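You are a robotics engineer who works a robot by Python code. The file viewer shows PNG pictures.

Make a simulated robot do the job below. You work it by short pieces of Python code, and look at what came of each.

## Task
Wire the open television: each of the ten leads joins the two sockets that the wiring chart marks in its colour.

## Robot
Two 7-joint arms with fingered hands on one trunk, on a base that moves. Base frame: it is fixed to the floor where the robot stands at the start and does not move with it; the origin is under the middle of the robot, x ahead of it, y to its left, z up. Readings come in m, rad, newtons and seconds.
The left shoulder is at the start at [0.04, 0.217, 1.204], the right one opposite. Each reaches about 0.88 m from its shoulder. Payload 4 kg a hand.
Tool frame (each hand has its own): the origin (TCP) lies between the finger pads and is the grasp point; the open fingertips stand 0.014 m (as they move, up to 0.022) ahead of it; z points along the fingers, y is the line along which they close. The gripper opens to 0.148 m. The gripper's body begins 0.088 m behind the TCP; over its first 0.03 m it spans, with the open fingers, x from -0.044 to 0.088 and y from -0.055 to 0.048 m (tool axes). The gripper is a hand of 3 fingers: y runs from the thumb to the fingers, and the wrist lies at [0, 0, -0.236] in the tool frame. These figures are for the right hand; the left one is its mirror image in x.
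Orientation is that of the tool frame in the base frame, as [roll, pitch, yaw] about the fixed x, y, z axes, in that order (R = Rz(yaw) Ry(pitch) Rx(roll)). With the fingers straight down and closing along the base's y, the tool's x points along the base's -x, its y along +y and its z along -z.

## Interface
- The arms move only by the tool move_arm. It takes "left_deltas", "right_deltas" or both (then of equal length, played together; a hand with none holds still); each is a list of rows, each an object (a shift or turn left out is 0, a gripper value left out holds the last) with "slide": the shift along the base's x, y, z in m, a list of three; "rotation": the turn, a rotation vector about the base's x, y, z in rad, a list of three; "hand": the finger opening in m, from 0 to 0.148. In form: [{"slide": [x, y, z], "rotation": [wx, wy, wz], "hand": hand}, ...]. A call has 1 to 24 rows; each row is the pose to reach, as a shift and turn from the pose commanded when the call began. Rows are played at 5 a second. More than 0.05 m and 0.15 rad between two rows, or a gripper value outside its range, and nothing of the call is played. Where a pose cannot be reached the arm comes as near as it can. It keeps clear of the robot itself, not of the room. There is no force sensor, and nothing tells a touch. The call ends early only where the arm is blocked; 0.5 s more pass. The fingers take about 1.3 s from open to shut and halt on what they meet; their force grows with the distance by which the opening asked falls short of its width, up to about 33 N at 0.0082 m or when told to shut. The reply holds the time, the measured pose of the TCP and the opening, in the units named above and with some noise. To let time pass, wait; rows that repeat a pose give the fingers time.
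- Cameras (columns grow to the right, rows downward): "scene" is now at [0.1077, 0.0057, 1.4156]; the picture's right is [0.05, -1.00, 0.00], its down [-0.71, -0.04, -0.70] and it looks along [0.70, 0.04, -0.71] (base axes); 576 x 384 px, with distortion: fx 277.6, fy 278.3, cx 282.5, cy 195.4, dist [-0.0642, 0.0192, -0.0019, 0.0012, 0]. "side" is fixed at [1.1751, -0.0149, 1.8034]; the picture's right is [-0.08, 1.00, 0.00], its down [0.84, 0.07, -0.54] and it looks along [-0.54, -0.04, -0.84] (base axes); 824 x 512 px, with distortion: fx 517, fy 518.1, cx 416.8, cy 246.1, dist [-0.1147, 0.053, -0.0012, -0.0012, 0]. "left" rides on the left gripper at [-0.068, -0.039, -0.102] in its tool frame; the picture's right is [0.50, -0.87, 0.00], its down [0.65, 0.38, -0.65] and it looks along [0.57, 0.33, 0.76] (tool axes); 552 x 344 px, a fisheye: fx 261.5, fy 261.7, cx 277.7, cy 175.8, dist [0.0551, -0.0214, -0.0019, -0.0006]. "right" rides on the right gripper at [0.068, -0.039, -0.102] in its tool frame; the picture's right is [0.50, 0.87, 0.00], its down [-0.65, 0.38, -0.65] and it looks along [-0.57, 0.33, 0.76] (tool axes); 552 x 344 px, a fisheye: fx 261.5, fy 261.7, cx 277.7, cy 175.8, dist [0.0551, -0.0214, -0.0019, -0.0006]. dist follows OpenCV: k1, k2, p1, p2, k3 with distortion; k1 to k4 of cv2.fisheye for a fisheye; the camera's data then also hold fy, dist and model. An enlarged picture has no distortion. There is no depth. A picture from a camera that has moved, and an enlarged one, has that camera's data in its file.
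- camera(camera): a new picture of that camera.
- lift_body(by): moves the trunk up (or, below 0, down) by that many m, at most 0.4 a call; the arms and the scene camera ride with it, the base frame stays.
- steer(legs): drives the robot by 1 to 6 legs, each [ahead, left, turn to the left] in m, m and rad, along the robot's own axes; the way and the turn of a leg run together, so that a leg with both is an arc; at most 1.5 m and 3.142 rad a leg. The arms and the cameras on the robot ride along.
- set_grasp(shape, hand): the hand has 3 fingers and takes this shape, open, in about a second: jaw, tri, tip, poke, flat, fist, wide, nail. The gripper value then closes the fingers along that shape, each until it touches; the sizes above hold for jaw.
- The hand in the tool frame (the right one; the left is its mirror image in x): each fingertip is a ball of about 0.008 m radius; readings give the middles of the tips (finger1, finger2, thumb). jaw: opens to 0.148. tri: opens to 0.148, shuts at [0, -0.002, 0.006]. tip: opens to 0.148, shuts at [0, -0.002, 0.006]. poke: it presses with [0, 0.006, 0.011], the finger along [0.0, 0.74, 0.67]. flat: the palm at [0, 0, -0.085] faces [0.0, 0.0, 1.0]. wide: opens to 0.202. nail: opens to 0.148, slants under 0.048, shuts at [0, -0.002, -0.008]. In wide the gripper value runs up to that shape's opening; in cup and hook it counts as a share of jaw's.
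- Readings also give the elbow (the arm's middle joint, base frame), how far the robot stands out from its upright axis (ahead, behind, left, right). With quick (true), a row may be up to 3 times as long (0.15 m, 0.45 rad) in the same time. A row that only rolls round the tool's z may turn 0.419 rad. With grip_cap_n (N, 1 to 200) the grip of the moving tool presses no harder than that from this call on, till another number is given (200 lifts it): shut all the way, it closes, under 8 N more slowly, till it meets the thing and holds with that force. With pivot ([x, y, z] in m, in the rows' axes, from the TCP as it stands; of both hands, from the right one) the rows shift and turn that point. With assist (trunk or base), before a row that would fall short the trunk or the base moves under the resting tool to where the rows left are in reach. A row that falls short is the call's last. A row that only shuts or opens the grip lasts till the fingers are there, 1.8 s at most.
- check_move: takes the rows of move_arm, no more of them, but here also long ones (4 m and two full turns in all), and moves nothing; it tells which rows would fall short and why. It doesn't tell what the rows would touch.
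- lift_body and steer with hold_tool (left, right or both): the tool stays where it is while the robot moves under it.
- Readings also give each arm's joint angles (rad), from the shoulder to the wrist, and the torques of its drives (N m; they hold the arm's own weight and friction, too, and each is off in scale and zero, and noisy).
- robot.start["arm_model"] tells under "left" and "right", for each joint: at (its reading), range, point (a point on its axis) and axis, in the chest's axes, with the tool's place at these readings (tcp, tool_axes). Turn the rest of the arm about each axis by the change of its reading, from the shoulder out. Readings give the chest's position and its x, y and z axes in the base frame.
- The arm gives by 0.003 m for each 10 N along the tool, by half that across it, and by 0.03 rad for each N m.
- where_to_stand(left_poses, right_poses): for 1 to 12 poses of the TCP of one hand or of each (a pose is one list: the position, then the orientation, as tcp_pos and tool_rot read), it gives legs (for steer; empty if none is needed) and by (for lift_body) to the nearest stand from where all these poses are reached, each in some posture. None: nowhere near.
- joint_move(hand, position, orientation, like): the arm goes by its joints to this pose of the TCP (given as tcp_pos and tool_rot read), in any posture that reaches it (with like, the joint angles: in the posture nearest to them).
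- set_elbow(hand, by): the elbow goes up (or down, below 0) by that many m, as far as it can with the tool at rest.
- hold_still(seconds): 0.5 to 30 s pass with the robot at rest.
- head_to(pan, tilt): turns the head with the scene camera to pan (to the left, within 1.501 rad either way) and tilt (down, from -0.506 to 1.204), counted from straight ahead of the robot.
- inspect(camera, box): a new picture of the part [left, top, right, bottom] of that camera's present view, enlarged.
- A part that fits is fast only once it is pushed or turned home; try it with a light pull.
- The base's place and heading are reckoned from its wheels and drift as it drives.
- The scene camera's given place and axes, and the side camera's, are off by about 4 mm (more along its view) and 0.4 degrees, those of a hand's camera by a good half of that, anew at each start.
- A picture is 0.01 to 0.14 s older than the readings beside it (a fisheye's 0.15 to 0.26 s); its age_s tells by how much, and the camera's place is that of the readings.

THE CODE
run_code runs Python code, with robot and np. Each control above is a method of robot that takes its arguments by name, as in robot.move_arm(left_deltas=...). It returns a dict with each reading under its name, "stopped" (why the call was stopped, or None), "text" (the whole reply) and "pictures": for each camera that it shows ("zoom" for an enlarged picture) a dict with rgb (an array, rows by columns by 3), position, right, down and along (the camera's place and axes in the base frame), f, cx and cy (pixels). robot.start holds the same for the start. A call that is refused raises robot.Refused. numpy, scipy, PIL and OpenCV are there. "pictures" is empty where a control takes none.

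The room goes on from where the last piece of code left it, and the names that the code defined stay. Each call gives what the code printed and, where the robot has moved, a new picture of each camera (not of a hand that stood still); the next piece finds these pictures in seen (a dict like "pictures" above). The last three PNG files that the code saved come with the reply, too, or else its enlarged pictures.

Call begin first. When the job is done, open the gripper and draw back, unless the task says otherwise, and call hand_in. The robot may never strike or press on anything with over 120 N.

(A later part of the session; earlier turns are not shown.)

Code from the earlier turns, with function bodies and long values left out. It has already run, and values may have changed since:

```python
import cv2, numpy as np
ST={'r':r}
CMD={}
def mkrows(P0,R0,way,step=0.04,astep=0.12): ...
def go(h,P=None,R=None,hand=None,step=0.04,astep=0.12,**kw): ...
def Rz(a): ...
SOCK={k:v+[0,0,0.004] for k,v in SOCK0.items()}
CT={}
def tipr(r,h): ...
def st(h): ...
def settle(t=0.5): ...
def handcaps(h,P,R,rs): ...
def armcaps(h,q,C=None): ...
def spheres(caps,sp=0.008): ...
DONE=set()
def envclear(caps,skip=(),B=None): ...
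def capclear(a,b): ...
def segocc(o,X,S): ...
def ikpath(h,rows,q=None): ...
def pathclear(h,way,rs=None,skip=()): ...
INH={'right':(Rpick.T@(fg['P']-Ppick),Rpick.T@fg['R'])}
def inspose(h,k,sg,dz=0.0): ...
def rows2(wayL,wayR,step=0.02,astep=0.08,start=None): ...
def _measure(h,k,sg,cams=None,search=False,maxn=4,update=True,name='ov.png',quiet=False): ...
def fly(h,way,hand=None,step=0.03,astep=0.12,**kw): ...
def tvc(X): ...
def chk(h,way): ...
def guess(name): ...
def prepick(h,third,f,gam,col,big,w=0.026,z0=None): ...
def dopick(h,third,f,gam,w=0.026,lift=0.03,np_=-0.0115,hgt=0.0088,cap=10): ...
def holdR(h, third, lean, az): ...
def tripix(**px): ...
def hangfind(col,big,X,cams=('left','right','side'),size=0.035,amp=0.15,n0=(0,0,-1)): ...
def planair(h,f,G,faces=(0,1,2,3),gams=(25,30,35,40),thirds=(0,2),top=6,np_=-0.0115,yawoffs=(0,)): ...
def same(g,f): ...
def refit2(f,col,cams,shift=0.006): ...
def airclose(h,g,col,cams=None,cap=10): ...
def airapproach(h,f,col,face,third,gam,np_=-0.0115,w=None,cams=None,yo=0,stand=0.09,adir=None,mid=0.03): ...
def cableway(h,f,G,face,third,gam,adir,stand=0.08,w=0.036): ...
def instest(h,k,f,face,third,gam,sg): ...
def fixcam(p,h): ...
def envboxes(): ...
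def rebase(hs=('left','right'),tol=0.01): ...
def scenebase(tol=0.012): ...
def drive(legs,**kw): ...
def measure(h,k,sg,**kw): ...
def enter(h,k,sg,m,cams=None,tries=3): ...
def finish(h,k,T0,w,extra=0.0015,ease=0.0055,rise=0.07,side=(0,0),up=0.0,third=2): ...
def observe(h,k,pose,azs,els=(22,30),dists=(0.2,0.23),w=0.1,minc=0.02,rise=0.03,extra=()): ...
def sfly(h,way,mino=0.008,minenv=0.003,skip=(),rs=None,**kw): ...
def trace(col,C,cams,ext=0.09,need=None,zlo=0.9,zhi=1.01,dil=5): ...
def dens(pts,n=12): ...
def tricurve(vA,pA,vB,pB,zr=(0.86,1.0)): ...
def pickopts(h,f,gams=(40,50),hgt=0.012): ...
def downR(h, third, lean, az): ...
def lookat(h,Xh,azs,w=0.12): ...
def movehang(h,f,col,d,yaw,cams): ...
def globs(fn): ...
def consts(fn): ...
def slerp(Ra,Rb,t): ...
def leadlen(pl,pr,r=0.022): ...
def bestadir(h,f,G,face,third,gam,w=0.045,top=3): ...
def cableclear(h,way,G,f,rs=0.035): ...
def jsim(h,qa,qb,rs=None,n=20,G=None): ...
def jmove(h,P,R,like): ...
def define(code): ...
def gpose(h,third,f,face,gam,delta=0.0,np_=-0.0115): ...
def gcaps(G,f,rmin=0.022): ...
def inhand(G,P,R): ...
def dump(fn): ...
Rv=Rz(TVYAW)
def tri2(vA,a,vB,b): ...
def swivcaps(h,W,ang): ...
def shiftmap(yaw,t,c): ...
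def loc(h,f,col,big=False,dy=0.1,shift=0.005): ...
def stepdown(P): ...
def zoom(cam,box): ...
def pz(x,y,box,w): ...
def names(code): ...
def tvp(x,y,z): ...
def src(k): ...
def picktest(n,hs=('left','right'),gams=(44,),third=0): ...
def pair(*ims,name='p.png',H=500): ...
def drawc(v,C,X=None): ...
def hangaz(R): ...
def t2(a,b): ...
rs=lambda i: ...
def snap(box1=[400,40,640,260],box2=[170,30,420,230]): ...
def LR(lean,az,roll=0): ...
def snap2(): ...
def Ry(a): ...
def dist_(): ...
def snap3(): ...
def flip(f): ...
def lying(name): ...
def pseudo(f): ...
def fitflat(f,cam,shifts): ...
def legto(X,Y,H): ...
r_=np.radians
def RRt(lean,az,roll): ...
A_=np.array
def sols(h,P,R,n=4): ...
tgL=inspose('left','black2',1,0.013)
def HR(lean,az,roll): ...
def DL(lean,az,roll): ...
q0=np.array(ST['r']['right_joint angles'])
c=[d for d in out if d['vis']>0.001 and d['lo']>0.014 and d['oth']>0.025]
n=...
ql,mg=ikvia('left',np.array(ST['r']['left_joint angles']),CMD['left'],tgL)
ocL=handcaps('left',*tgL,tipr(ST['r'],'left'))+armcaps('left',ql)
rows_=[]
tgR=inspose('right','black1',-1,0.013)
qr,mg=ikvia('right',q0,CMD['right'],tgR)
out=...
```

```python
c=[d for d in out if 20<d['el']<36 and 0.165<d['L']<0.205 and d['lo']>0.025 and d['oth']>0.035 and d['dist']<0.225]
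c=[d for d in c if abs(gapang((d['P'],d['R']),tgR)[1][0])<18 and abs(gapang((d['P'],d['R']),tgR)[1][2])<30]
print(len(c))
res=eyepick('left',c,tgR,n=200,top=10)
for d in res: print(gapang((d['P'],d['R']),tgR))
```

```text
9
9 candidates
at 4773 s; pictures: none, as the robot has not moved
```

```python
rng=np.random.default_rng(1);X=SOCK['black1'];h='left';rsL=tipr(ST['r'],'left')
ocR=handcaps('right',*tgR,tipr(ST['r'],'right'));So=spheres(ocR);nb=[(SOCK[s]+np.array([0,0,0.002]),SOCK[s]+np.array([0,0,0.012]),0.009) for s in DONE];So=np.vstack([So,spheres(nb)])
own=spheres(handcaps(h,np.zeros(3),np.eye(3),rsL)[:9]);T_=[X+[0,0,0.002],X+[0,0,0.007]];LC=loopcaps();B_=envboxes();cand=[]
for i in range(40000):
    P=tvp(rng.uniform(-90,-10),rng.uniform(-220,-100),rng.uniform(925,990));la=r_(rng.uniform(110,215));ln=r_(rng.uniform(15,55))
    R=holdR('left',2,ln,la)@Rz(r_(rng.uniform(-70,70)))
    C=P+R@CT[h][0];v=(R@CT[h][1]).T@(X-C);dist=np.linalg.norm(v);el=np.degrees(np.arcsin((C[2]-X[2])/dist))
    if el>38 or el<15 or dist>0.25 or abs(np.arctan2(v[0],v[2]))>0.85 or not -0.55<np.arctan2(v[1],v[2])<0.3: continue
    L,ga=gapang((P,R),tgR)
    if not 0.16<L<0.21 or abs(ga[0])>25 or abs(ga[2])>35: continue
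    v1=min(segocc(CT[h][0],R.T@(t-P),own) for t in T_)-0.004
    if v1<0.001: continue
    hc=handcaps(h,P,R,rsL)
    if envclear(hc,B=B_)[0]<0.015: continue
    cand.append(dict(P=P,R=R,L=L,th=0,own=v1,vis=min(segocc(C,t,So) for t in T_),el=el,dist=dist,lo=capclear(hc,LC),caz=np.degrees(np.arctan2(*(C-X)[1::-1]))%360,oth=capclear(hc,ocR),ga=ga))
print(len(cand))
res=eyepick('left',cand,tgR,n=300,top=10,minlo=0.022)
for d in res: print(d['ga'])
```

```text
849
0 [ -53. -209.  926.] [ 0.37 -0.61 -0.7 ] L 0.169 own 0.0044 vis 0.0106 el 33 dist 0.24 caz 191 loops 0.052 oth 0.071 [ 1.3  0.2 -1.6  1.9 -2.7  1.1 -1.6] arms 0.109
1 [ -49. -176.  931.] [ 0.36 -0.65 -0.67] L 0.166 own 0.0069 vis 0.0094 el 32 dist 0.24 caz 179 loops 0.023 oth 0.066 [ 1.3  0.3 -1.6  2.  -2.6  1.  -1.8] arms 0.151
2 [ -56. -192.  938.] [ 0.27 -0.72 -0.64] L 0.167 own 0.0022 vis 0.0086 el 37 dist 0.24 caz 181 loops 0.035 oth 0.071 [ 1.2  0.3 -1.5  1.9 -2.5  0.9 -1.8] arms 0.149
3 [ -55. -105.  929.] [ 0.6   0.16 -0.79] L 0.199 own 0.0114 vis 0.0106 el 19 dist 0.23 caz 184 loops 0.024 oth 0.089 [ 1.8 -0.2 -2.   1.9 -2.6  1.8 -1.7] arms 0.040
4 [ -54. -136.  933.] [ 0.57  0.02 -0.82] L 0.187 own 0.0072 vis 0.0106 el 25 dist 0.24 caz 192 loops 0.032 oth 0.083 [ 1.7 -0.1 -2.   1.9 -2.7  1.7 -1.5] arms 0.038
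5 [ -43. -208.  937.] [ 0.43 -0.44 -0.79] L 0.162 own 0.0098 vis 0.0093 el 35 dist 0.24 caz 198 loops 0.053 oth 0.067 [ 1.5  0.1 -1.7  1.8 -2.7  1.3 -1.6] arms 0.069
6 [ -56. -181.  927.] [ 0.33 -0.64 -0.69] L 0.172 own 0.0097 vis 0.0100 el 29 dist 0.24 caz 179 loops 0.030 oth 0.066 [ 1.3  0.3 -1.6  1.9 -2.6  1.  -1.9] arms 0.143
7 [ -58. -113.  929.] [ 0.43  0.1  -0.9 ] L 0.192 own 0.0029 vis 0.0106 el 25 dist 0.24 caz 185 loops 0.024 oth 0.089 [ 1.7 -0.1 -1.9  1.8 -2.4  1.7 -1.9] arms 0.041
8 [ -54. -192.  929.] [ 0.27 -0.35 -0.9 ] L 0.166 own 0.0010 vis 0.0095 el 35 dist 0.24 caz 196 loops 0.046 oth 0.071 [ 1.5  0.  -1.7  1.8 -2.3  1.3 -1.8] arms 0.057
9 [ -51. -191.  943.] [ 0.36 -0.65 -0.67] L 0.165 own 0.0074 vis 0.0091 el 37 dist 0.25 caz 184 loops 0.037 oth 0.069 [ 1.3  0.3 -1.6  1.9 -2.6  1.1 -1.7] arms 0.134
576 candidates
[-16, 10, -11, 21]
[-10, 25, 10, 19]
[-9, 15, 1, 17]
[25, 29, 30, 15]
[24, 37, 20, 13]
[-23, 21, -13, 13]
[-22, 18, 3, 20]
[20, 22, 28, 15]
[-15, 12, -6, 18]
[-15, 23, 1, 13]
at 4773 s; pictures: none, as the robot has not moved
```

```python
dE=res[0];tg=dict(left=(dE['P']+[0,0,0.005],dE['R']),right=tgR)
W=plan_pair(tg,Lmax=0.222,lift=0.05,final=0.02)
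for a,b in zip(W['left'],W['right']): print(tvc(a[0]).round(),tvc(b[0]).round(),gapang(a,b))
rows=rows2(W['left'],W['right'],step=0.012,astep=0.08);print(len(rows));print(ev(rows,skip=('black1',)))
```

```text
rolls {'left': 13, 'right': -1} {'left': False, 'right': False}
cost 0.00 {'hands': 0.071, 'L': np.float64(0.208), 'th': 29, 'loops': 0.027, 'left': 0.22, 'right': 0.25, 'arms': 0.041} 21
[ -82.  -66. 1097.] [  81.  -57. 1125.] (np.float64(0.208), [15, 8, -9, 26])
[ -72. -114. 1058.] [  77.  -97. 1075.] (np.float64(0.193), [6, 10, -7, 25])
[ -62. -161. 1020.] [  72. -136. 1026.] (np.float64(0.179), [-4, 11, -7, 22])
[ -53. -209.  981.] [  68. -176.  976.] (np.float64(0.168), [-18, 12, -10, 18])
[ -53. -209.  951.] [  68. -176.  946.] (np.float64(0.168), [-18, 12, -10, 18])
27
{'env': (-0.0048, 'chart'), 'hands': 0.0713, 'dist': 0.17, 'arm': (0.0352, 'chart'), 'body': 0.125, 'ikleft': True, 'qleft': array([ 1.34,  0.18, -1.59,  1.91, -2.64,  1.14, -1.63]), 'ikright': True, 'qright': array([ 1.42,  0.22, -1.28,  0.8 ,  2.46, -2.49, -1.55]), 'L': 0.221, 'th': 30, 'loops': 0.027}
at 4773 s; pictures: none, as the robot has not moved
```

```python
rsR=tipr(ST['r'],'right')
for i,r in enumerate(rows):
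    hc=handcaps('right',*r['right'],rsR);e=[envclear([c_],B=B_) for c_ in hc];j=int(np.argmin([x[0] for x in e]))
    if i%2==0 or i>22: print(i,tvc(r['right'][0]).round(),j,e[j],np.round(hc[j][0],3),np.round(hc[j][1],3),hc[j][2])
print(type(B_),[b for b in B_ if 'chart' in str(b[0]) or 'chart' in str(b[-1])][:3] if isinstance(B_,list) else B_.keys())
```

```text
0 [  85.  -24. 1167.] 12 (0.1123, 'chart') [ 0.8   -0.045  1.196] [ 0.8   -0.045  1.196] 0.022
2 [  84.  -38. 1150.] 12 (0.098, 'chart') [ 0.803 -0.055  1.186] [ 0.803 -0.055  1.186] 0.022
4 [  82.  -51. 1134.] 12 (0.084, 'chart') [ 0.805 -0.065  1.176] [ 0.805 -0.065  1.176] 0.022
6 [  81.  -64. 1117.] 12 (0.0703, 'chart') [ 0.808 -0.075  1.166] [ 0.808 -0.075  1.166] 0.022
8 [  79.  -77. 1100.] 12 (0.0572, 'chart') [ 0.81  -0.084  1.155] [ 0.81  -0.084  1.155] 0.022
10 [  78.  -90. 1084.] 12 (0.0447, 'chart') [ 0.813 -0.092  1.144] [ 0.813 -0.092  1.144] 0.022
12 [  76. -103. 1067.] 12 (0.0333, 'chart') [ 0.816 -0.101  1.133] [ 0.816 -0.101  1.133] 0.022
14 [  75. -117. 1051.] 12 (0.0233, 'chart') [ 0.818 -0.109  1.121] [ 0.818 -0.109  1.121] 0.022
16 [  73. -130. 1034.] 12 (0.0143, 'chart') [ 0.821 -0.116  1.109] [ 0.821 -0.116  1.109] 0.022
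18 [  72. -143. 1017.] 12 (0.0068, 'chart') [ 0.823 -0.123  1.097] [ 0.823 -0.123  1.097] 0.022
20 [  70. -156. 1001.] 12 (-0.0003, 'chart') [ 0.825 -0.13   1.084] [ 0.825 -0.13   1.084] 0.022
22 [  69. -169.  984.] 12 (-0.0048, 'chart') [ 0.827 -0.137  1.071] [ 0.827 -0.137  1.071] 0.022
23 [  68. -176.  976.] 12 (-0.0048, 'chart') [ 0.828 -0.14   1.065] [ 0.828 -0.14   1.065] 0.022
24 [  68. -176.  966.] 12 (-0.0008, 'chart') [ 0.828 -0.14   1.055] [ 0.828 -0.14   1.055] 0.022
25 [  68. -176.  956.] 12 (0.0036, 'chart') [ 0.828 -0.14   1.045] [ 0.828 -0.14   1.045] 0.022
26 [  68. -176.  946.] 12 (0.0082, 'chart') [ 0.828 -0.14   1.035] [ 0.828 -0.14   1.035] 0.022
<class 'list'> [('chart', array([ 0.7694, -0.373 ,  0.982 ]), array([[ 0.8618, -0.0475,  0.505 ],
       [ 0.041 ,  0.9989,  0.024 ],
       [-0.5055,  0.    ,  0.8628]]), array([0.006, 0.218, 0.158])), ('chartbk', array([ 0.8294, -0.3709,  0.93  ]), array([[ 0.9989, -0.0475,  0.    ],
       [ 0.0475,  0.9989,  0.    ],
       [ 0.    ,  0.    ,  1.    ]]), array([0.06, 0.15, 0.1 ]))]
at 4773 s; pictures: none, as the robot has not moved
```

```python
def RY(dy,dz,yaw): return (tgR[0]+Rv@np.array([0,dy,0])+[0,0,dz],Rz(r_(yaw))@tgR[1])
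Rc=CMD['right'][1];Rt=Rz(r_(16))@tgR[1]
wr=[(tvp(81,-50,1120),rotpath(Rc,Rt,0.3)),(tvp(77,-90,1065),rotpath(Rc,Rt,0.65)),(tvp(72,-135,1012),rotpath(Rc,Rt,1.0)),RY(0.012,0.045,16),RY(0.002,0.018,10)]
wl=[(p+A_([0,0,dz]),R) for (p,R),dz in zip(W['left'],(-0.01,-0.015,-0.015,-0.012,-0.005))]
for a,b in zip(wl,wr): print(tvc(a[0]).round(),tvc(b[0]).round(),gapang(a,b))
rows=rows2(wl,wr,step=0.012,astep=0.08);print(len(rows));print(ev(rows,skip=('black1',)))
for p in (RY(0.002,0.018,10),RY(0,0.008,4),RY(0,0,0),RY(0,-0.013,0)):
    hc=handcaps('right',*p,rsR);print(envclear(hc[9:],B=B_),envclear(hc[:9],B=B_,skip=('black1',)),round(capclear(hc,LC),3))
src('release');src('insert');src('lastpush')
```

```text
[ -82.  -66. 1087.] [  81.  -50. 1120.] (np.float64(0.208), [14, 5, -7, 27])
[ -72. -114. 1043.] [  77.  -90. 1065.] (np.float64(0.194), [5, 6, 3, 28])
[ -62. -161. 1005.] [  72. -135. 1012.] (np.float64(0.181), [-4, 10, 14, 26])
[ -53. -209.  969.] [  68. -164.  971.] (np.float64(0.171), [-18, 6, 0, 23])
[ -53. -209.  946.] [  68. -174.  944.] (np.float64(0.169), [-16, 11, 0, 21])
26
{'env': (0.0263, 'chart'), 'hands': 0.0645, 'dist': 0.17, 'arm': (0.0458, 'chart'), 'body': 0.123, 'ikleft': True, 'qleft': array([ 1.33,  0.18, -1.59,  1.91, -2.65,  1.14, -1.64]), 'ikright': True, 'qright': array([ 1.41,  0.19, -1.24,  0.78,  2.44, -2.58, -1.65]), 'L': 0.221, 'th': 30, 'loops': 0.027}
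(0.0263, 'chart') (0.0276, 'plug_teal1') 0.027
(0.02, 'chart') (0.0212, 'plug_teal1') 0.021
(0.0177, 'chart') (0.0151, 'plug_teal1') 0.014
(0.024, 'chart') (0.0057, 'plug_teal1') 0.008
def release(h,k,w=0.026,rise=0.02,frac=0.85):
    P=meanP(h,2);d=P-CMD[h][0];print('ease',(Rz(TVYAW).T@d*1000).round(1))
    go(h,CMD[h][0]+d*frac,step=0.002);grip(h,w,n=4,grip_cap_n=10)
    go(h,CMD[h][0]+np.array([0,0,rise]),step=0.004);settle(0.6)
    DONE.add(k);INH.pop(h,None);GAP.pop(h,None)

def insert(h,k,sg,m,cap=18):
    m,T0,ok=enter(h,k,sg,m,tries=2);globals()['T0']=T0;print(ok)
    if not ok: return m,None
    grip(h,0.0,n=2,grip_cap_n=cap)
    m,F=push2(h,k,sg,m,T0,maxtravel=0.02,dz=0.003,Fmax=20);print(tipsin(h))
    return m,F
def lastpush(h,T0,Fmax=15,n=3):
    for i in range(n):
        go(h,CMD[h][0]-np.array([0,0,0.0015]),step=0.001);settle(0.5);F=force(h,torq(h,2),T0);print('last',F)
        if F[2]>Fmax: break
at 4773 s; pictures: none, as the robot has not moved
```

```python
ok=run2([dict(left=wl[:3],right=wr[:3])],step=0.01);print(ok)
print(tipsin('left'),tipsin('right'))
snap([300,130,540,350],[240,90,460,250])
```

```text
{'env': (0.0562, 'chart'), 'hands': 0.0788, 'dist': 0.171, 'arm': (0.1133, 'chart'), 'body': 0.146, 'ikleft': True, 'ikright': True, 'L': 0.221, 'th': 30, 'loops': 0.044}
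left tcp [0.6149, -0.0647, 1.0031] q [1.443, 0.311, -1.515, 2.082, -2.498, 1.197, -1.616] elbow [0.5268, 0.3581, 1.1573] w 0.0088 tips r [0.0137 0.0122 0.0064]
right tcp [0.7468, -0.0257, 1.0115] q [1.599, 0.087, -1.456, 0.693, 2.714, -2.613, -1.679] elbow [0.5813, -0.1573, 1.2114] w 0.012 tips r [0.0147 0.0146 0.0112]
True
[[ -0.5 -12.2 -12.3]
 [ -0.3  11.9 -11.2]
 [ 10.3   0.   -8.4]] [[ -4.1  13.9 -14.6]
 [ -3.7 -11.3 -15.6]
 [ 13.6   1.4  -8.6]]
at 4780 s; pictures: scene, right, left, side, 10157_zoom.png, 10158_zoom.png
```

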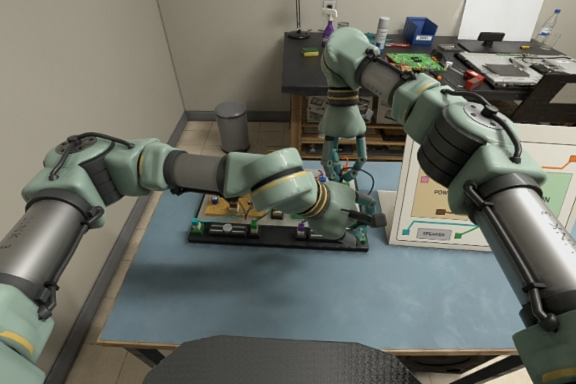

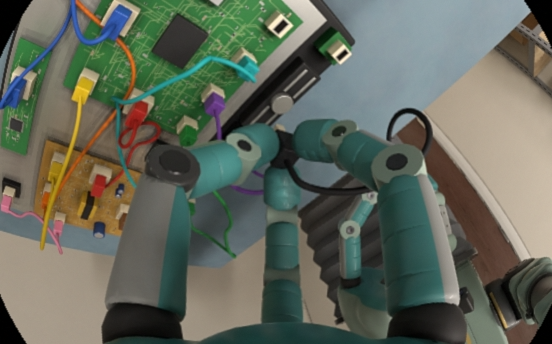

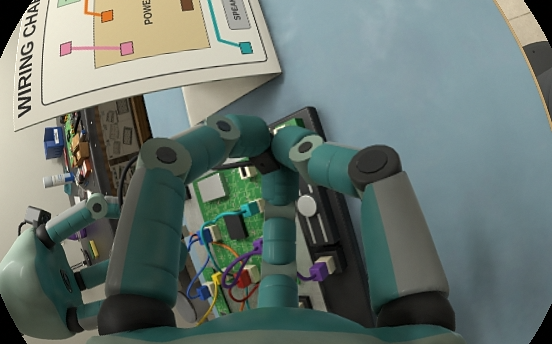

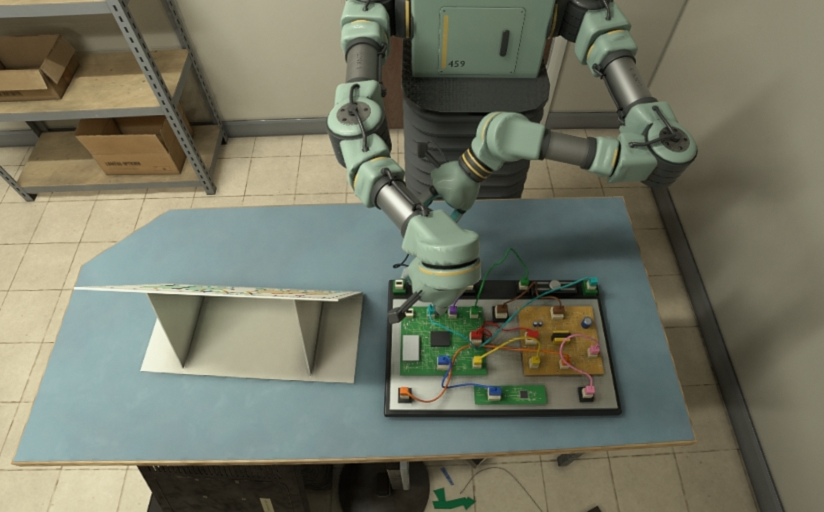

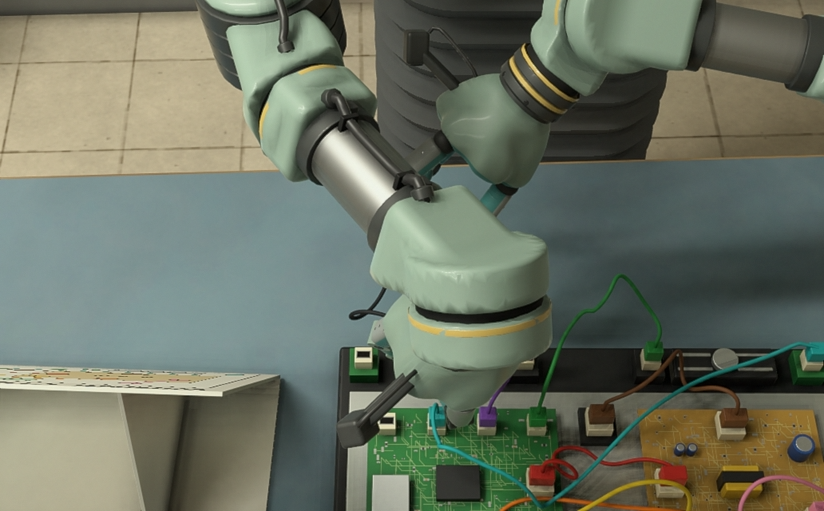

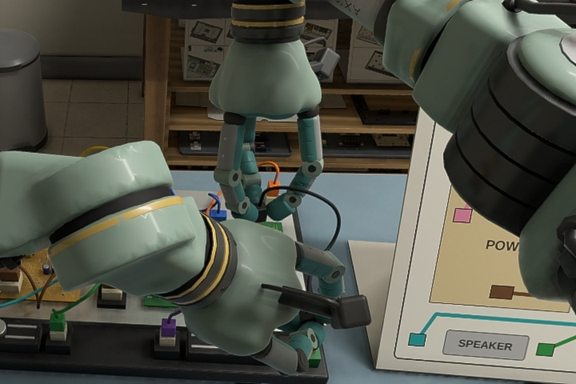

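```python
ok=run2([dict(left=wl[3:],right=wr[3:])],step=0.008);print(ok)
print(tipsin('left'),tipsin('right'))
snap([300,200,500,380],[280,130,440,260])
```

```text
{'env': (0.0263, 'chart'), 'hands': 0.0642, 'dist': 0.126, 'arm': (0.0456, 'chart'), 'body': 0.123, 'ikleft': True, 'ikright': True, 'L': 0.18, 'th': 29, 'loops': 0.026}
left tcp [0.6263, -0.1128, 0.9453] q [1.347, 0.175, -1.606, 1.936, -2.672, 1.15, -1.602] elbow [0.5339, 0.3102, 1.1142] w 0.0088 tips r [0.0137 0.0122 0.0064]
right tcp [0.7446, -0.0669, 0.943] q [1.452, 0.222, -1.375, 0.838, 2.499, -2.466, -1.696] elbow [0.5817, -0.2066, 1.1621] w 0.0125 tips r [0.014  0.014  0.0106]
True
[[ -0.5 -12.2 -12.3]
 [ -0.3  11.9 -11.2]
 [ 10.3   0.   -8.4]] [[ -2.6  13.8 -14.3]
 [ -2.6 -11.4 -14.7]
 [ 13.2   1.5  -9.3]]
at 4784 s; pictures: scene, right, left, side, 10163_zoom.png, 10164_zoom.png
```

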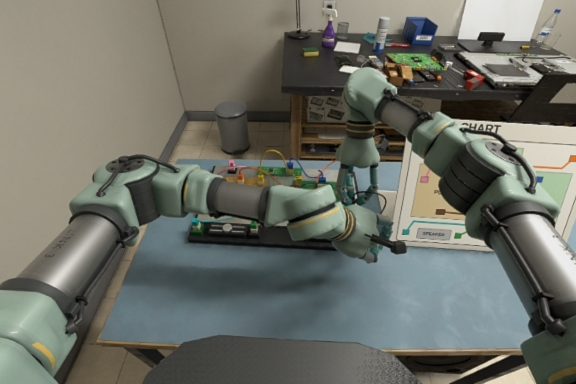

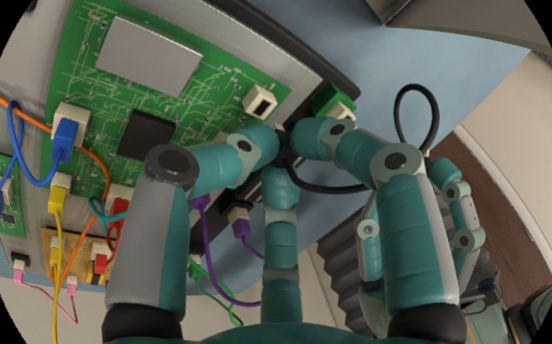

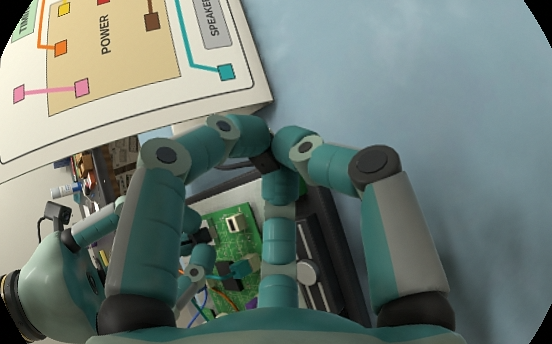

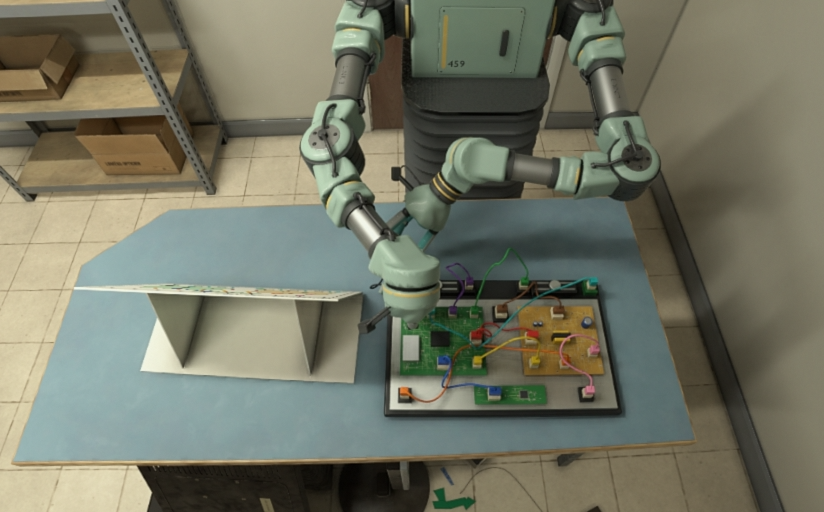

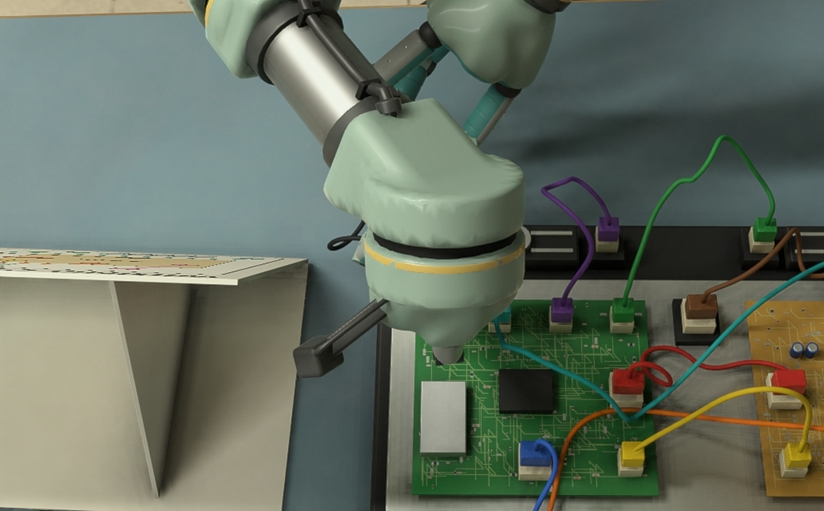

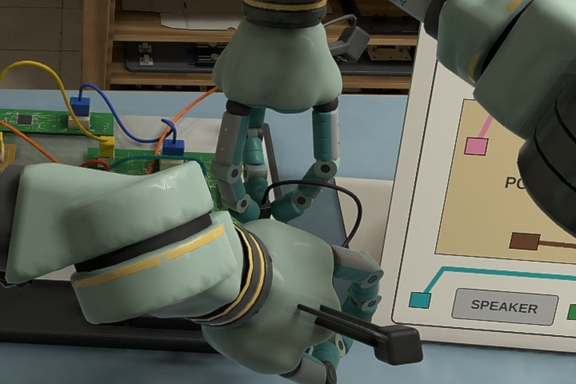

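```python
INH0=dict(INH)
ok=run2([dict(left=[(dE['P']+[0,0,0.008],dE['R'])]*2,right=[RY(0,0.008,4),RY(0,0.001,0)])],step=0.005,astep=0.04,skip=('black1',),env=0.01);print(ok)
settle(0.8)
m=_measure('right','black1',-1,search=True)
```

```text
{'env': (0.0155, 'plug_teal1'), 'hands': 0.067, 'dist': 0.117, 'arm': (0.0275, 'chart'), 'body': 0.12, 'ikleft': True, 'ikright': True, 'L': 0.168, 'th': 23, 'loops': 0.014}
False
P [ 0.7402 -0.0691  0.9256] n [-0.0828  0.0044 -0.9965] w [ 0.2582 -0.9658 -0.0257] inl 95/110 rms 0.055 [-0.0142  0.0128  0.0046  0.0172 -0.0158 -0.0045]
tip [-1.96 -0.83 21.83] rot [ 1.   4.6 10.6] inl 95/110 offs 0.02 in hand [ 0.47 -1.26  0.06] [0.3 4.6 0.4] creep 1.6 [4, 3]
at 4785 s; pictures: scene, side, ov.png
```

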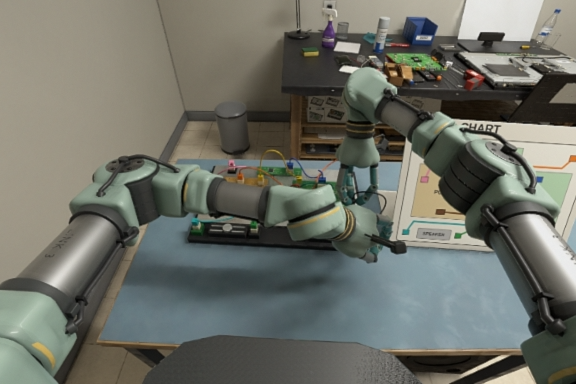

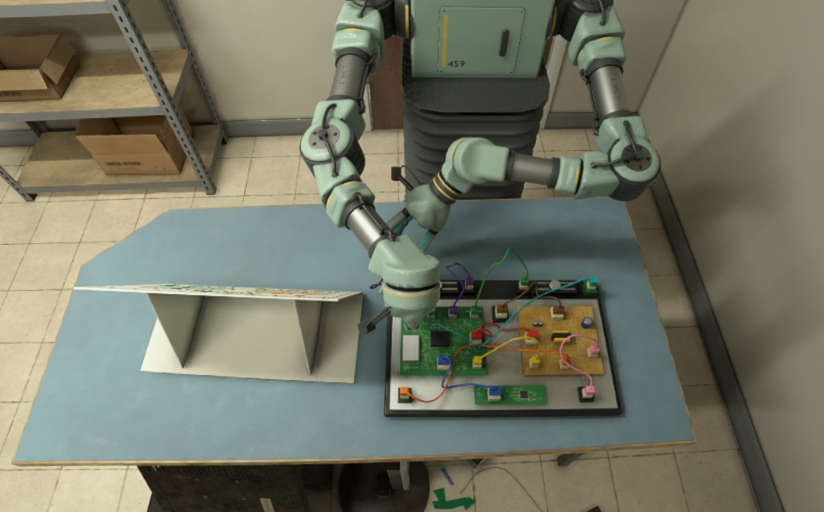

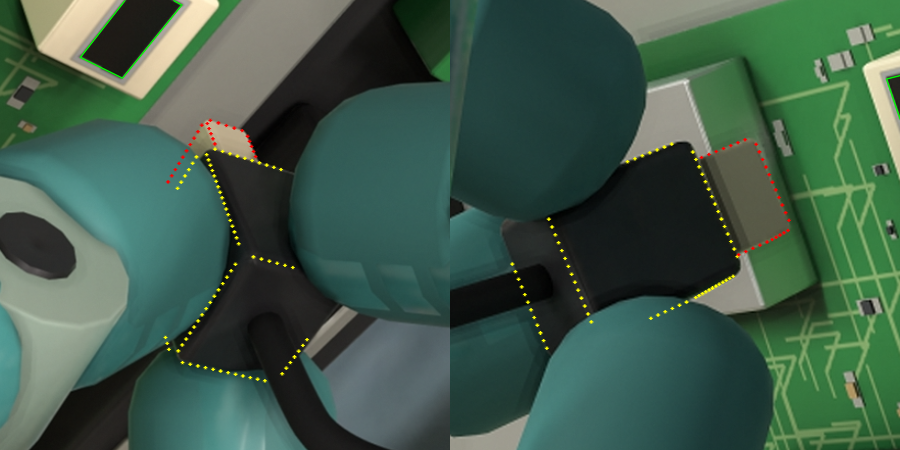

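```python
tgR=inspose('right','black1',-1,0.013);q0=np.array(ST['r']['right_joint angles']);rsR=tipr(ST['r'],'right')
for dz in (0.008,0,-0.013):
    p=(tgR[0]+[0,0,dz],tgR[1]);qr,mg=ikvia('right',q0,CMD['right'],p);hc=handcaps('right',*p,rsR)
    print(dz,qr.round(2),round(mg,2),envclear(armcaps('right',qr)),envclear(hc[9:],B=B_),envclear(hc[:9],B=B_,skip=('black1',)),round(capclear(hc,LC),3))
print(tipsin('right'))
src('enter');src('push2')
```

```text
0.008 [ 1.42  0.28 -1.36  0.97  2.37 -2.31 -1.56] 0.49 (0.0413, 'chart') (0.0043, 'chart') (0.0187, 'plug_teal1') 0.018
0 [ 1.41  0.28 -1.35  0.96  2.35 -2.3  -1.57] 0.51 (0.0384, 'chart') (0.0078, 'chart') (0.0128, 'plug_teal1') 0.013
-0.013 [ 1.38  0.28 -1.33  0.95  2.31 -2.29 -1.6 ] 0.55 (0.0349, 'chart') (0.0137, 'chart') (0.0036, 'plug_teal1') 0.007
[[ -4.   12.2 -14.2]
 [ -3.9 -13.  -14.1]
 [ 12.2   0.1 -10.2]]
Traceback (most recent call last):
  File "code693", line 6, in <module>
    src('enter');src('push2')
    ~~~^^^^^^^^^
  File "code451", line 2, in src
    s=SRC[k];i=s.find('def '+k+'(');j=s.find('\ndef ',i+5);print(s[i:j if j>0 else None])
      ~~~^^^
KeyError: 'enter'
at 4785 s; pictures: none, as the robot has not moved
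```

```python
way=[(tgR[0]+[0,0,0.008],Rz(r_(4))@tgR[1]),(tgR[0]+[0,0,0.001],tgR[1])]
print(chk('right',way))
fly('right',way,step=0.004,astep=0.03);fly('left',[(dE['P']+[0,0,0.008],dE['R'])],step=0.004);settle(0.8);st('right')
v1=zoom('scene',[335,115,425,200]);v2=zoom('side',[320,270,420,350]);pair(v1['rgb'],v2['rgb'],H=420,name='a.png')
m=_measure('right','black1',-1,search=True)
```

```text
every row is in reach
right tcp [0.7444, -0.0678, 0.9269] q [1.412, 0.302, -1.354, 1.012, 2.363, -2.3, -1.548] elbow [0.5794, -0.2345, 1.1483] w 0.0125 tips r [0.014  0.014  0.0106]
P [ 0.7403 -0.0687  0.9093] n [ 0.0125  0.0013 -0.9998] w [ 0.0722 -0.9975 -0.0003] inl 92/106 rms 0.052 [-0.0015 -0.0379  0.0071  0.0015  0.0378 -0.0068]
tip [-1.11 -0.44  5.54] rot [ 0.  -0.7 -0.3] inl 92/106 offs 0.04 in hand [ 0.07 -0.01  0.11] [-0.1 -0.5 -0.5] creep 2.0 [4, 3]
at 4790 s; pictures: scene, right, left, side, a.png, ov.png
```

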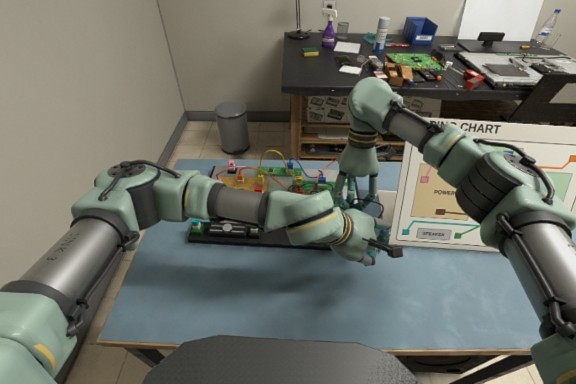

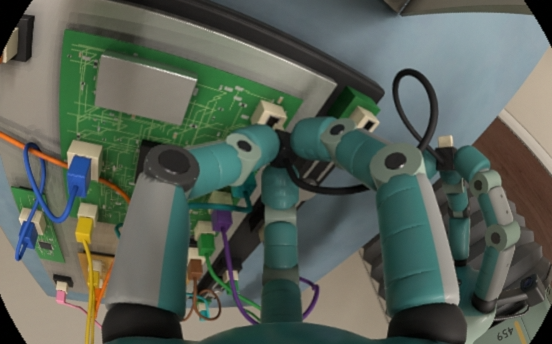

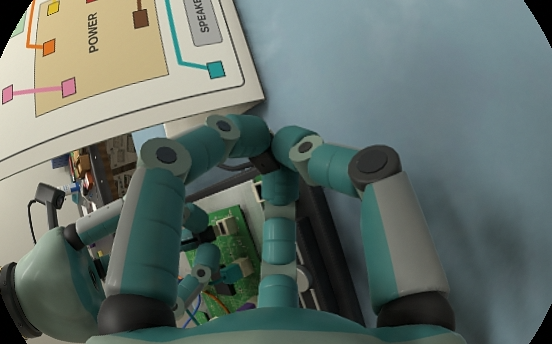

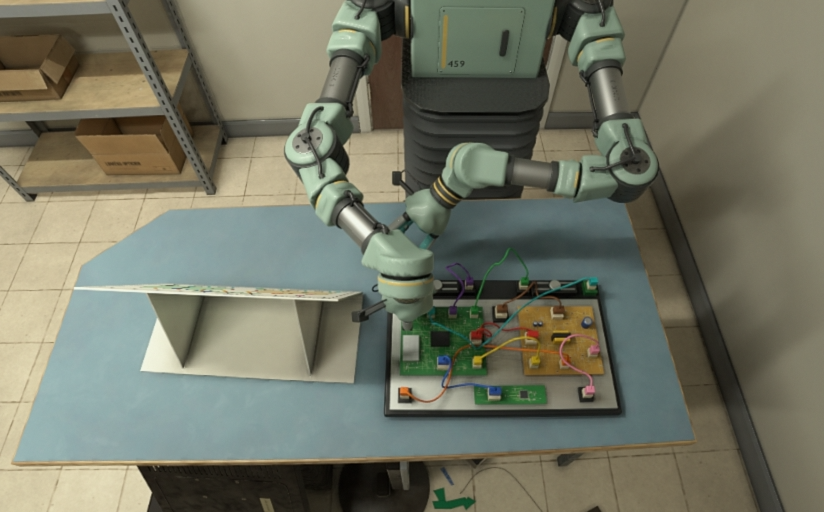

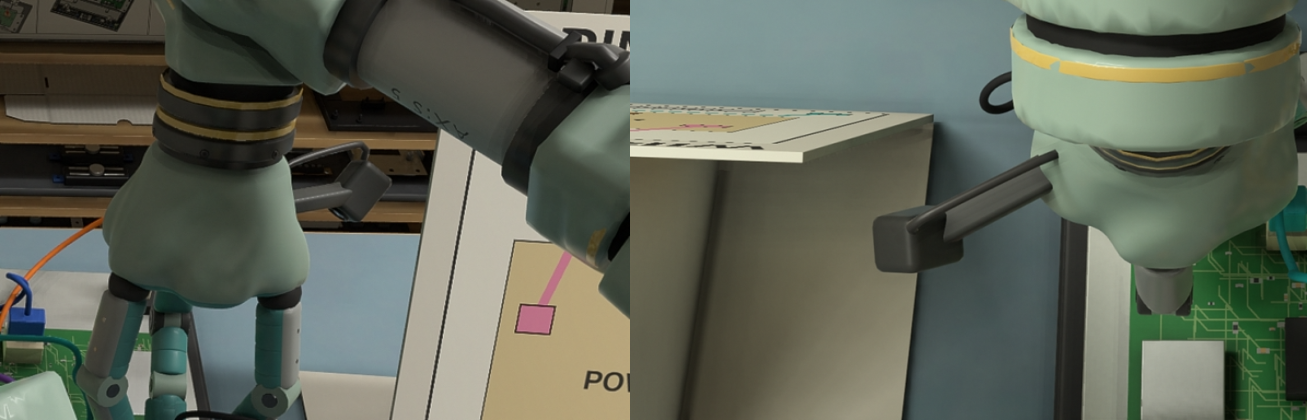

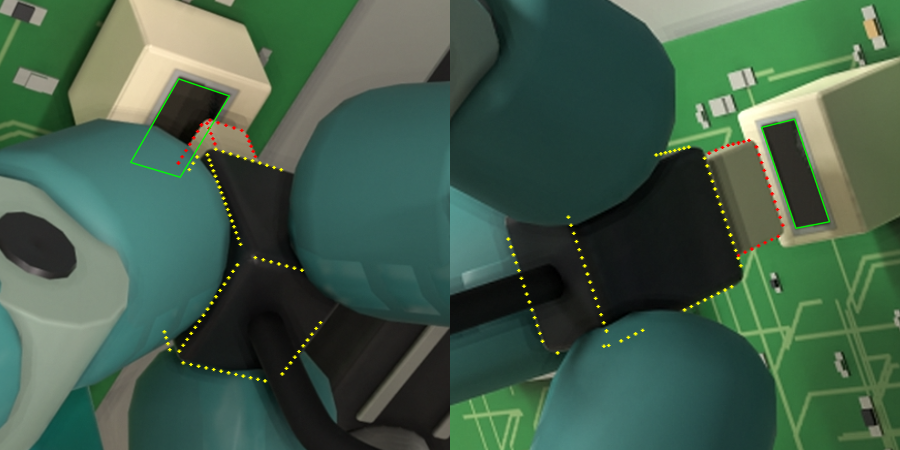

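```python
m,F=insert('right','black1',-1,m)
```

```text
tip [-0.13  0.11  3.53] rot [ 0.1  1.1 -0.3] inl 92/106 offs 0.01 in hand [-0.1   0.1  -0.25] [ 0.1  0.8 -0.1] creep 0.8 [4, 3]
tip [-0.52  0.89 -1.16] rot [ 0.4  1.6 -2.5] inl 36/46 offs 0.12 in hand [-0.35  0.79  1.24] [ 0.4  0.6 -2.1] creep 1.6 [4, 0]
  F [ 0.9 -0.2  2.2]
entered
True
tip [ 0.15 -0.77 -3.32] rot [ 2.2  0.9 -1.2] inl 28/30 offs 0.04 in hand [ 0.36 -1.06  0.8 ] [ 2.1 -0.1 -0.9] creep 1.6 [3, 0]
  travel 3.0 lat [-0.  0.] F [1.1 1.3 5.3]
tip [ 0.69 -1.03 -4.01] rot [ 2.6 -0.1 -0.5] inl 26/33 offs 0.06 in hand [-0.15 -0.31 -0.19] [ 0.4 -1.   0.7] creep 1.6 [3, 0]
  travel 6.0 lat [-0.   0.2] F [ 0.3 -0.  10.3]
tip [ 0.92 -1.04 -3.95] rot [ 2.5 -0.3 -1. ] inl 41/44 offs 0.04 in hand [-0.62 -0.54  0.93] [-0.1 -0.  -0.6] creep 1.2 [3, 0]
  travel 9.0 lat [-0.   0.4] F [ 1.5 -0.5 15.3]
tip [  1.78   0.27 -10.37] rot [ 3.1 -1.  -1.1] inl 18/22 offs 0.01 in hand [1.32 0.38 0.14] [ 0.6 -0.1 -0.1] creep 0.6 [3, 0]
  travel 12.0 lat [-0.   0.7] F [ 1.2  2.3 10. ]
[[ -1.3   3.3 -11.7]
 [ -2.3 -10.2  -7.8]
 [ -1.   -1.9 -12.7]]
at 4809 s; pictures: scene, right, side, ov.png
```

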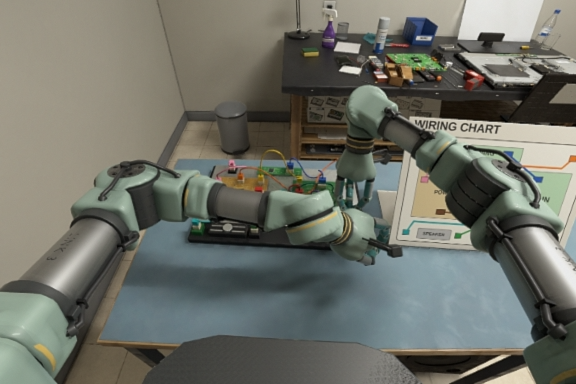

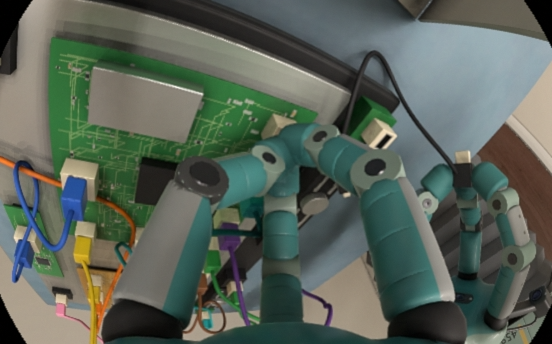

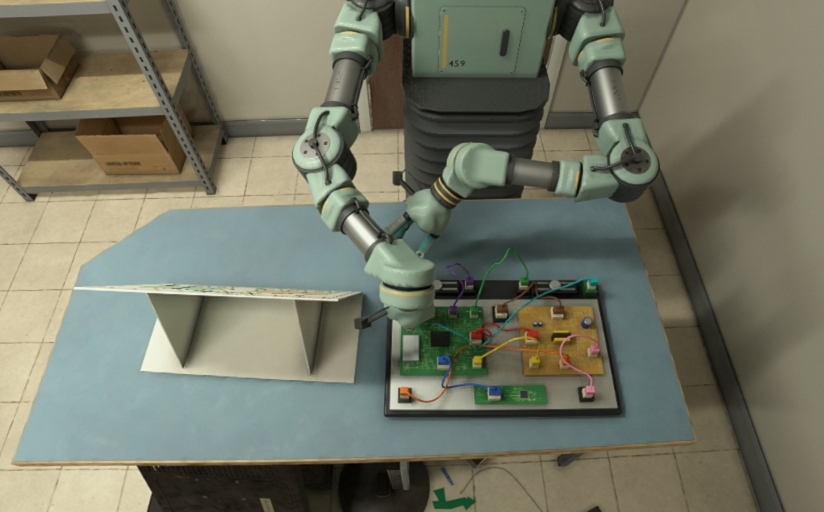

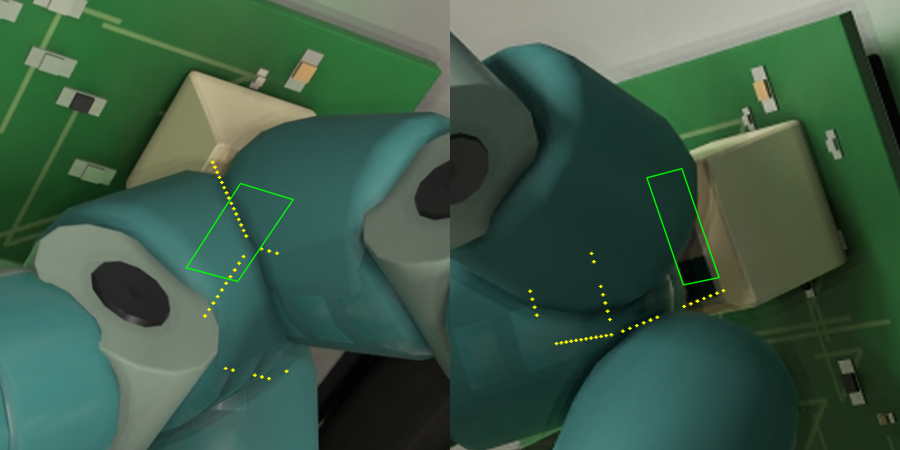

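```python
INH.pop('right',None);GAP.pop('right',None)
go('right',CMD['right'][0]+A_([0,0,0.016]),step=0.004);settle(0.8);st('right')
v1=zoom('right',[300,30,500,240]);v2=zoom('left',[150,130,330,310]);pair(v1['rgb'],v2['rgb'],H=520,name='a.png')
v3=zoom('scene',[320,180,410,270]);v4=zoom('side',[350,250,450,340]);pair(v3['rgb'],v4['rgb'],H=420,name='b.png')
```

```text
right tcp [0.7463, -0.0665, 0.9224] q [1.405, 0.283, -1.351, 0.962, 2.365, -2.311, -1.571] elbow [0.5769, -0.2303, 1.1429] w 0.0001 tips r [0.0069 0.0084 0.0015]
at 4815 s; pictures: scene, right, side, a.png, b.png
```

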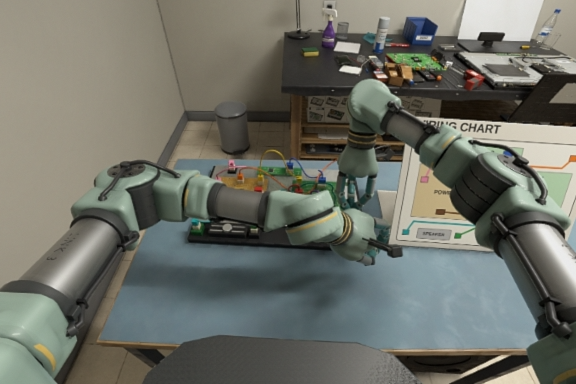

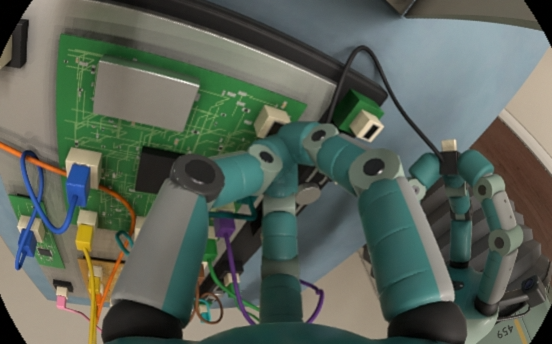

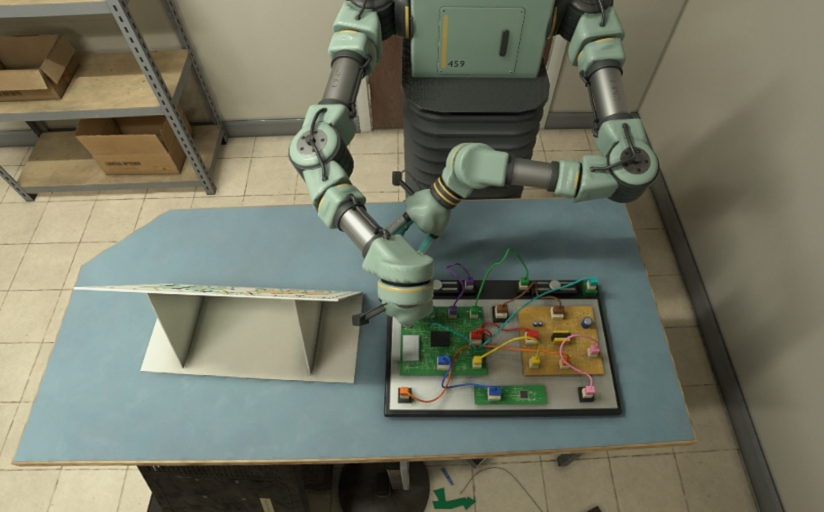

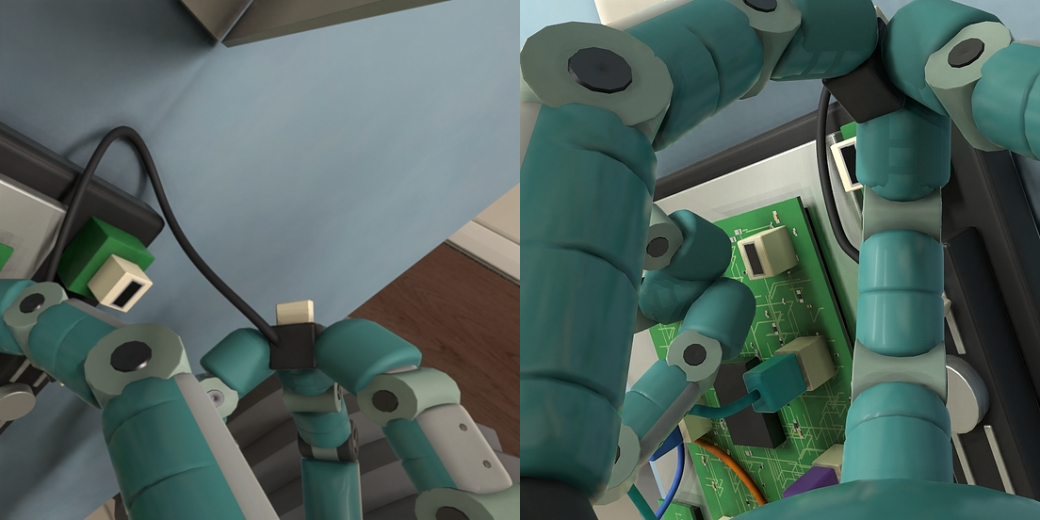

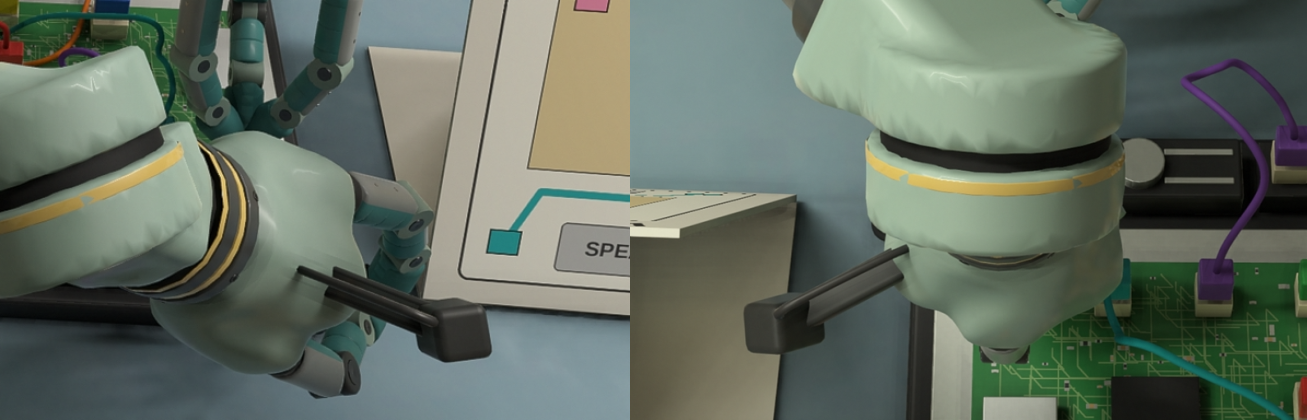

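```python
Pc,Rc=CMD['right'];Ry16=Rz(r_(16))@Rc
way=[(Pc+[0,0.002,0.012],Rz(r_(10))@Rc),(Pc+[0,0.015,0.045],Ry16),(tvp(72,-135,1012),Ry16),(tvp(85,-70,1085),HR(30,-50,-40)),(tvp(100,-10,1120),HR(42,-78,-60))]
print(pathclear('right',way),lclear('right',way),chk('right',way))
fly('right',way,step=0.01,astep=0.07);settle(0.6);st('right')
v3=zoom('side',[370,250,480,340]);v4=zoom('left',[170,140,350,320]);pair(v3['rgb'],v4['rgb'],H=480,name='b.png')
```

```text
{'ik': True, 'env': (0.0162, 'plug_teal1'), 'other': 0.0695, 'arm': (0.0433, 'chart'), 'q': array([ 1.58,  0.25, -1.18,  0.96,  2.51, -1.78, -1.44])} 0.015 every row is in reach
right tcp [0.7672, 0.0993, 1.1208] q [1.529, 0.234, -1.045, 0.986, 2.426, -1.862, -1.363] elbow [0.5849, -0.2129, 1.2004] w 0.0001 tips r [0.0069 0.0084 0.0007]
at 4829 s; pictures: scene, right, side, b.png
```

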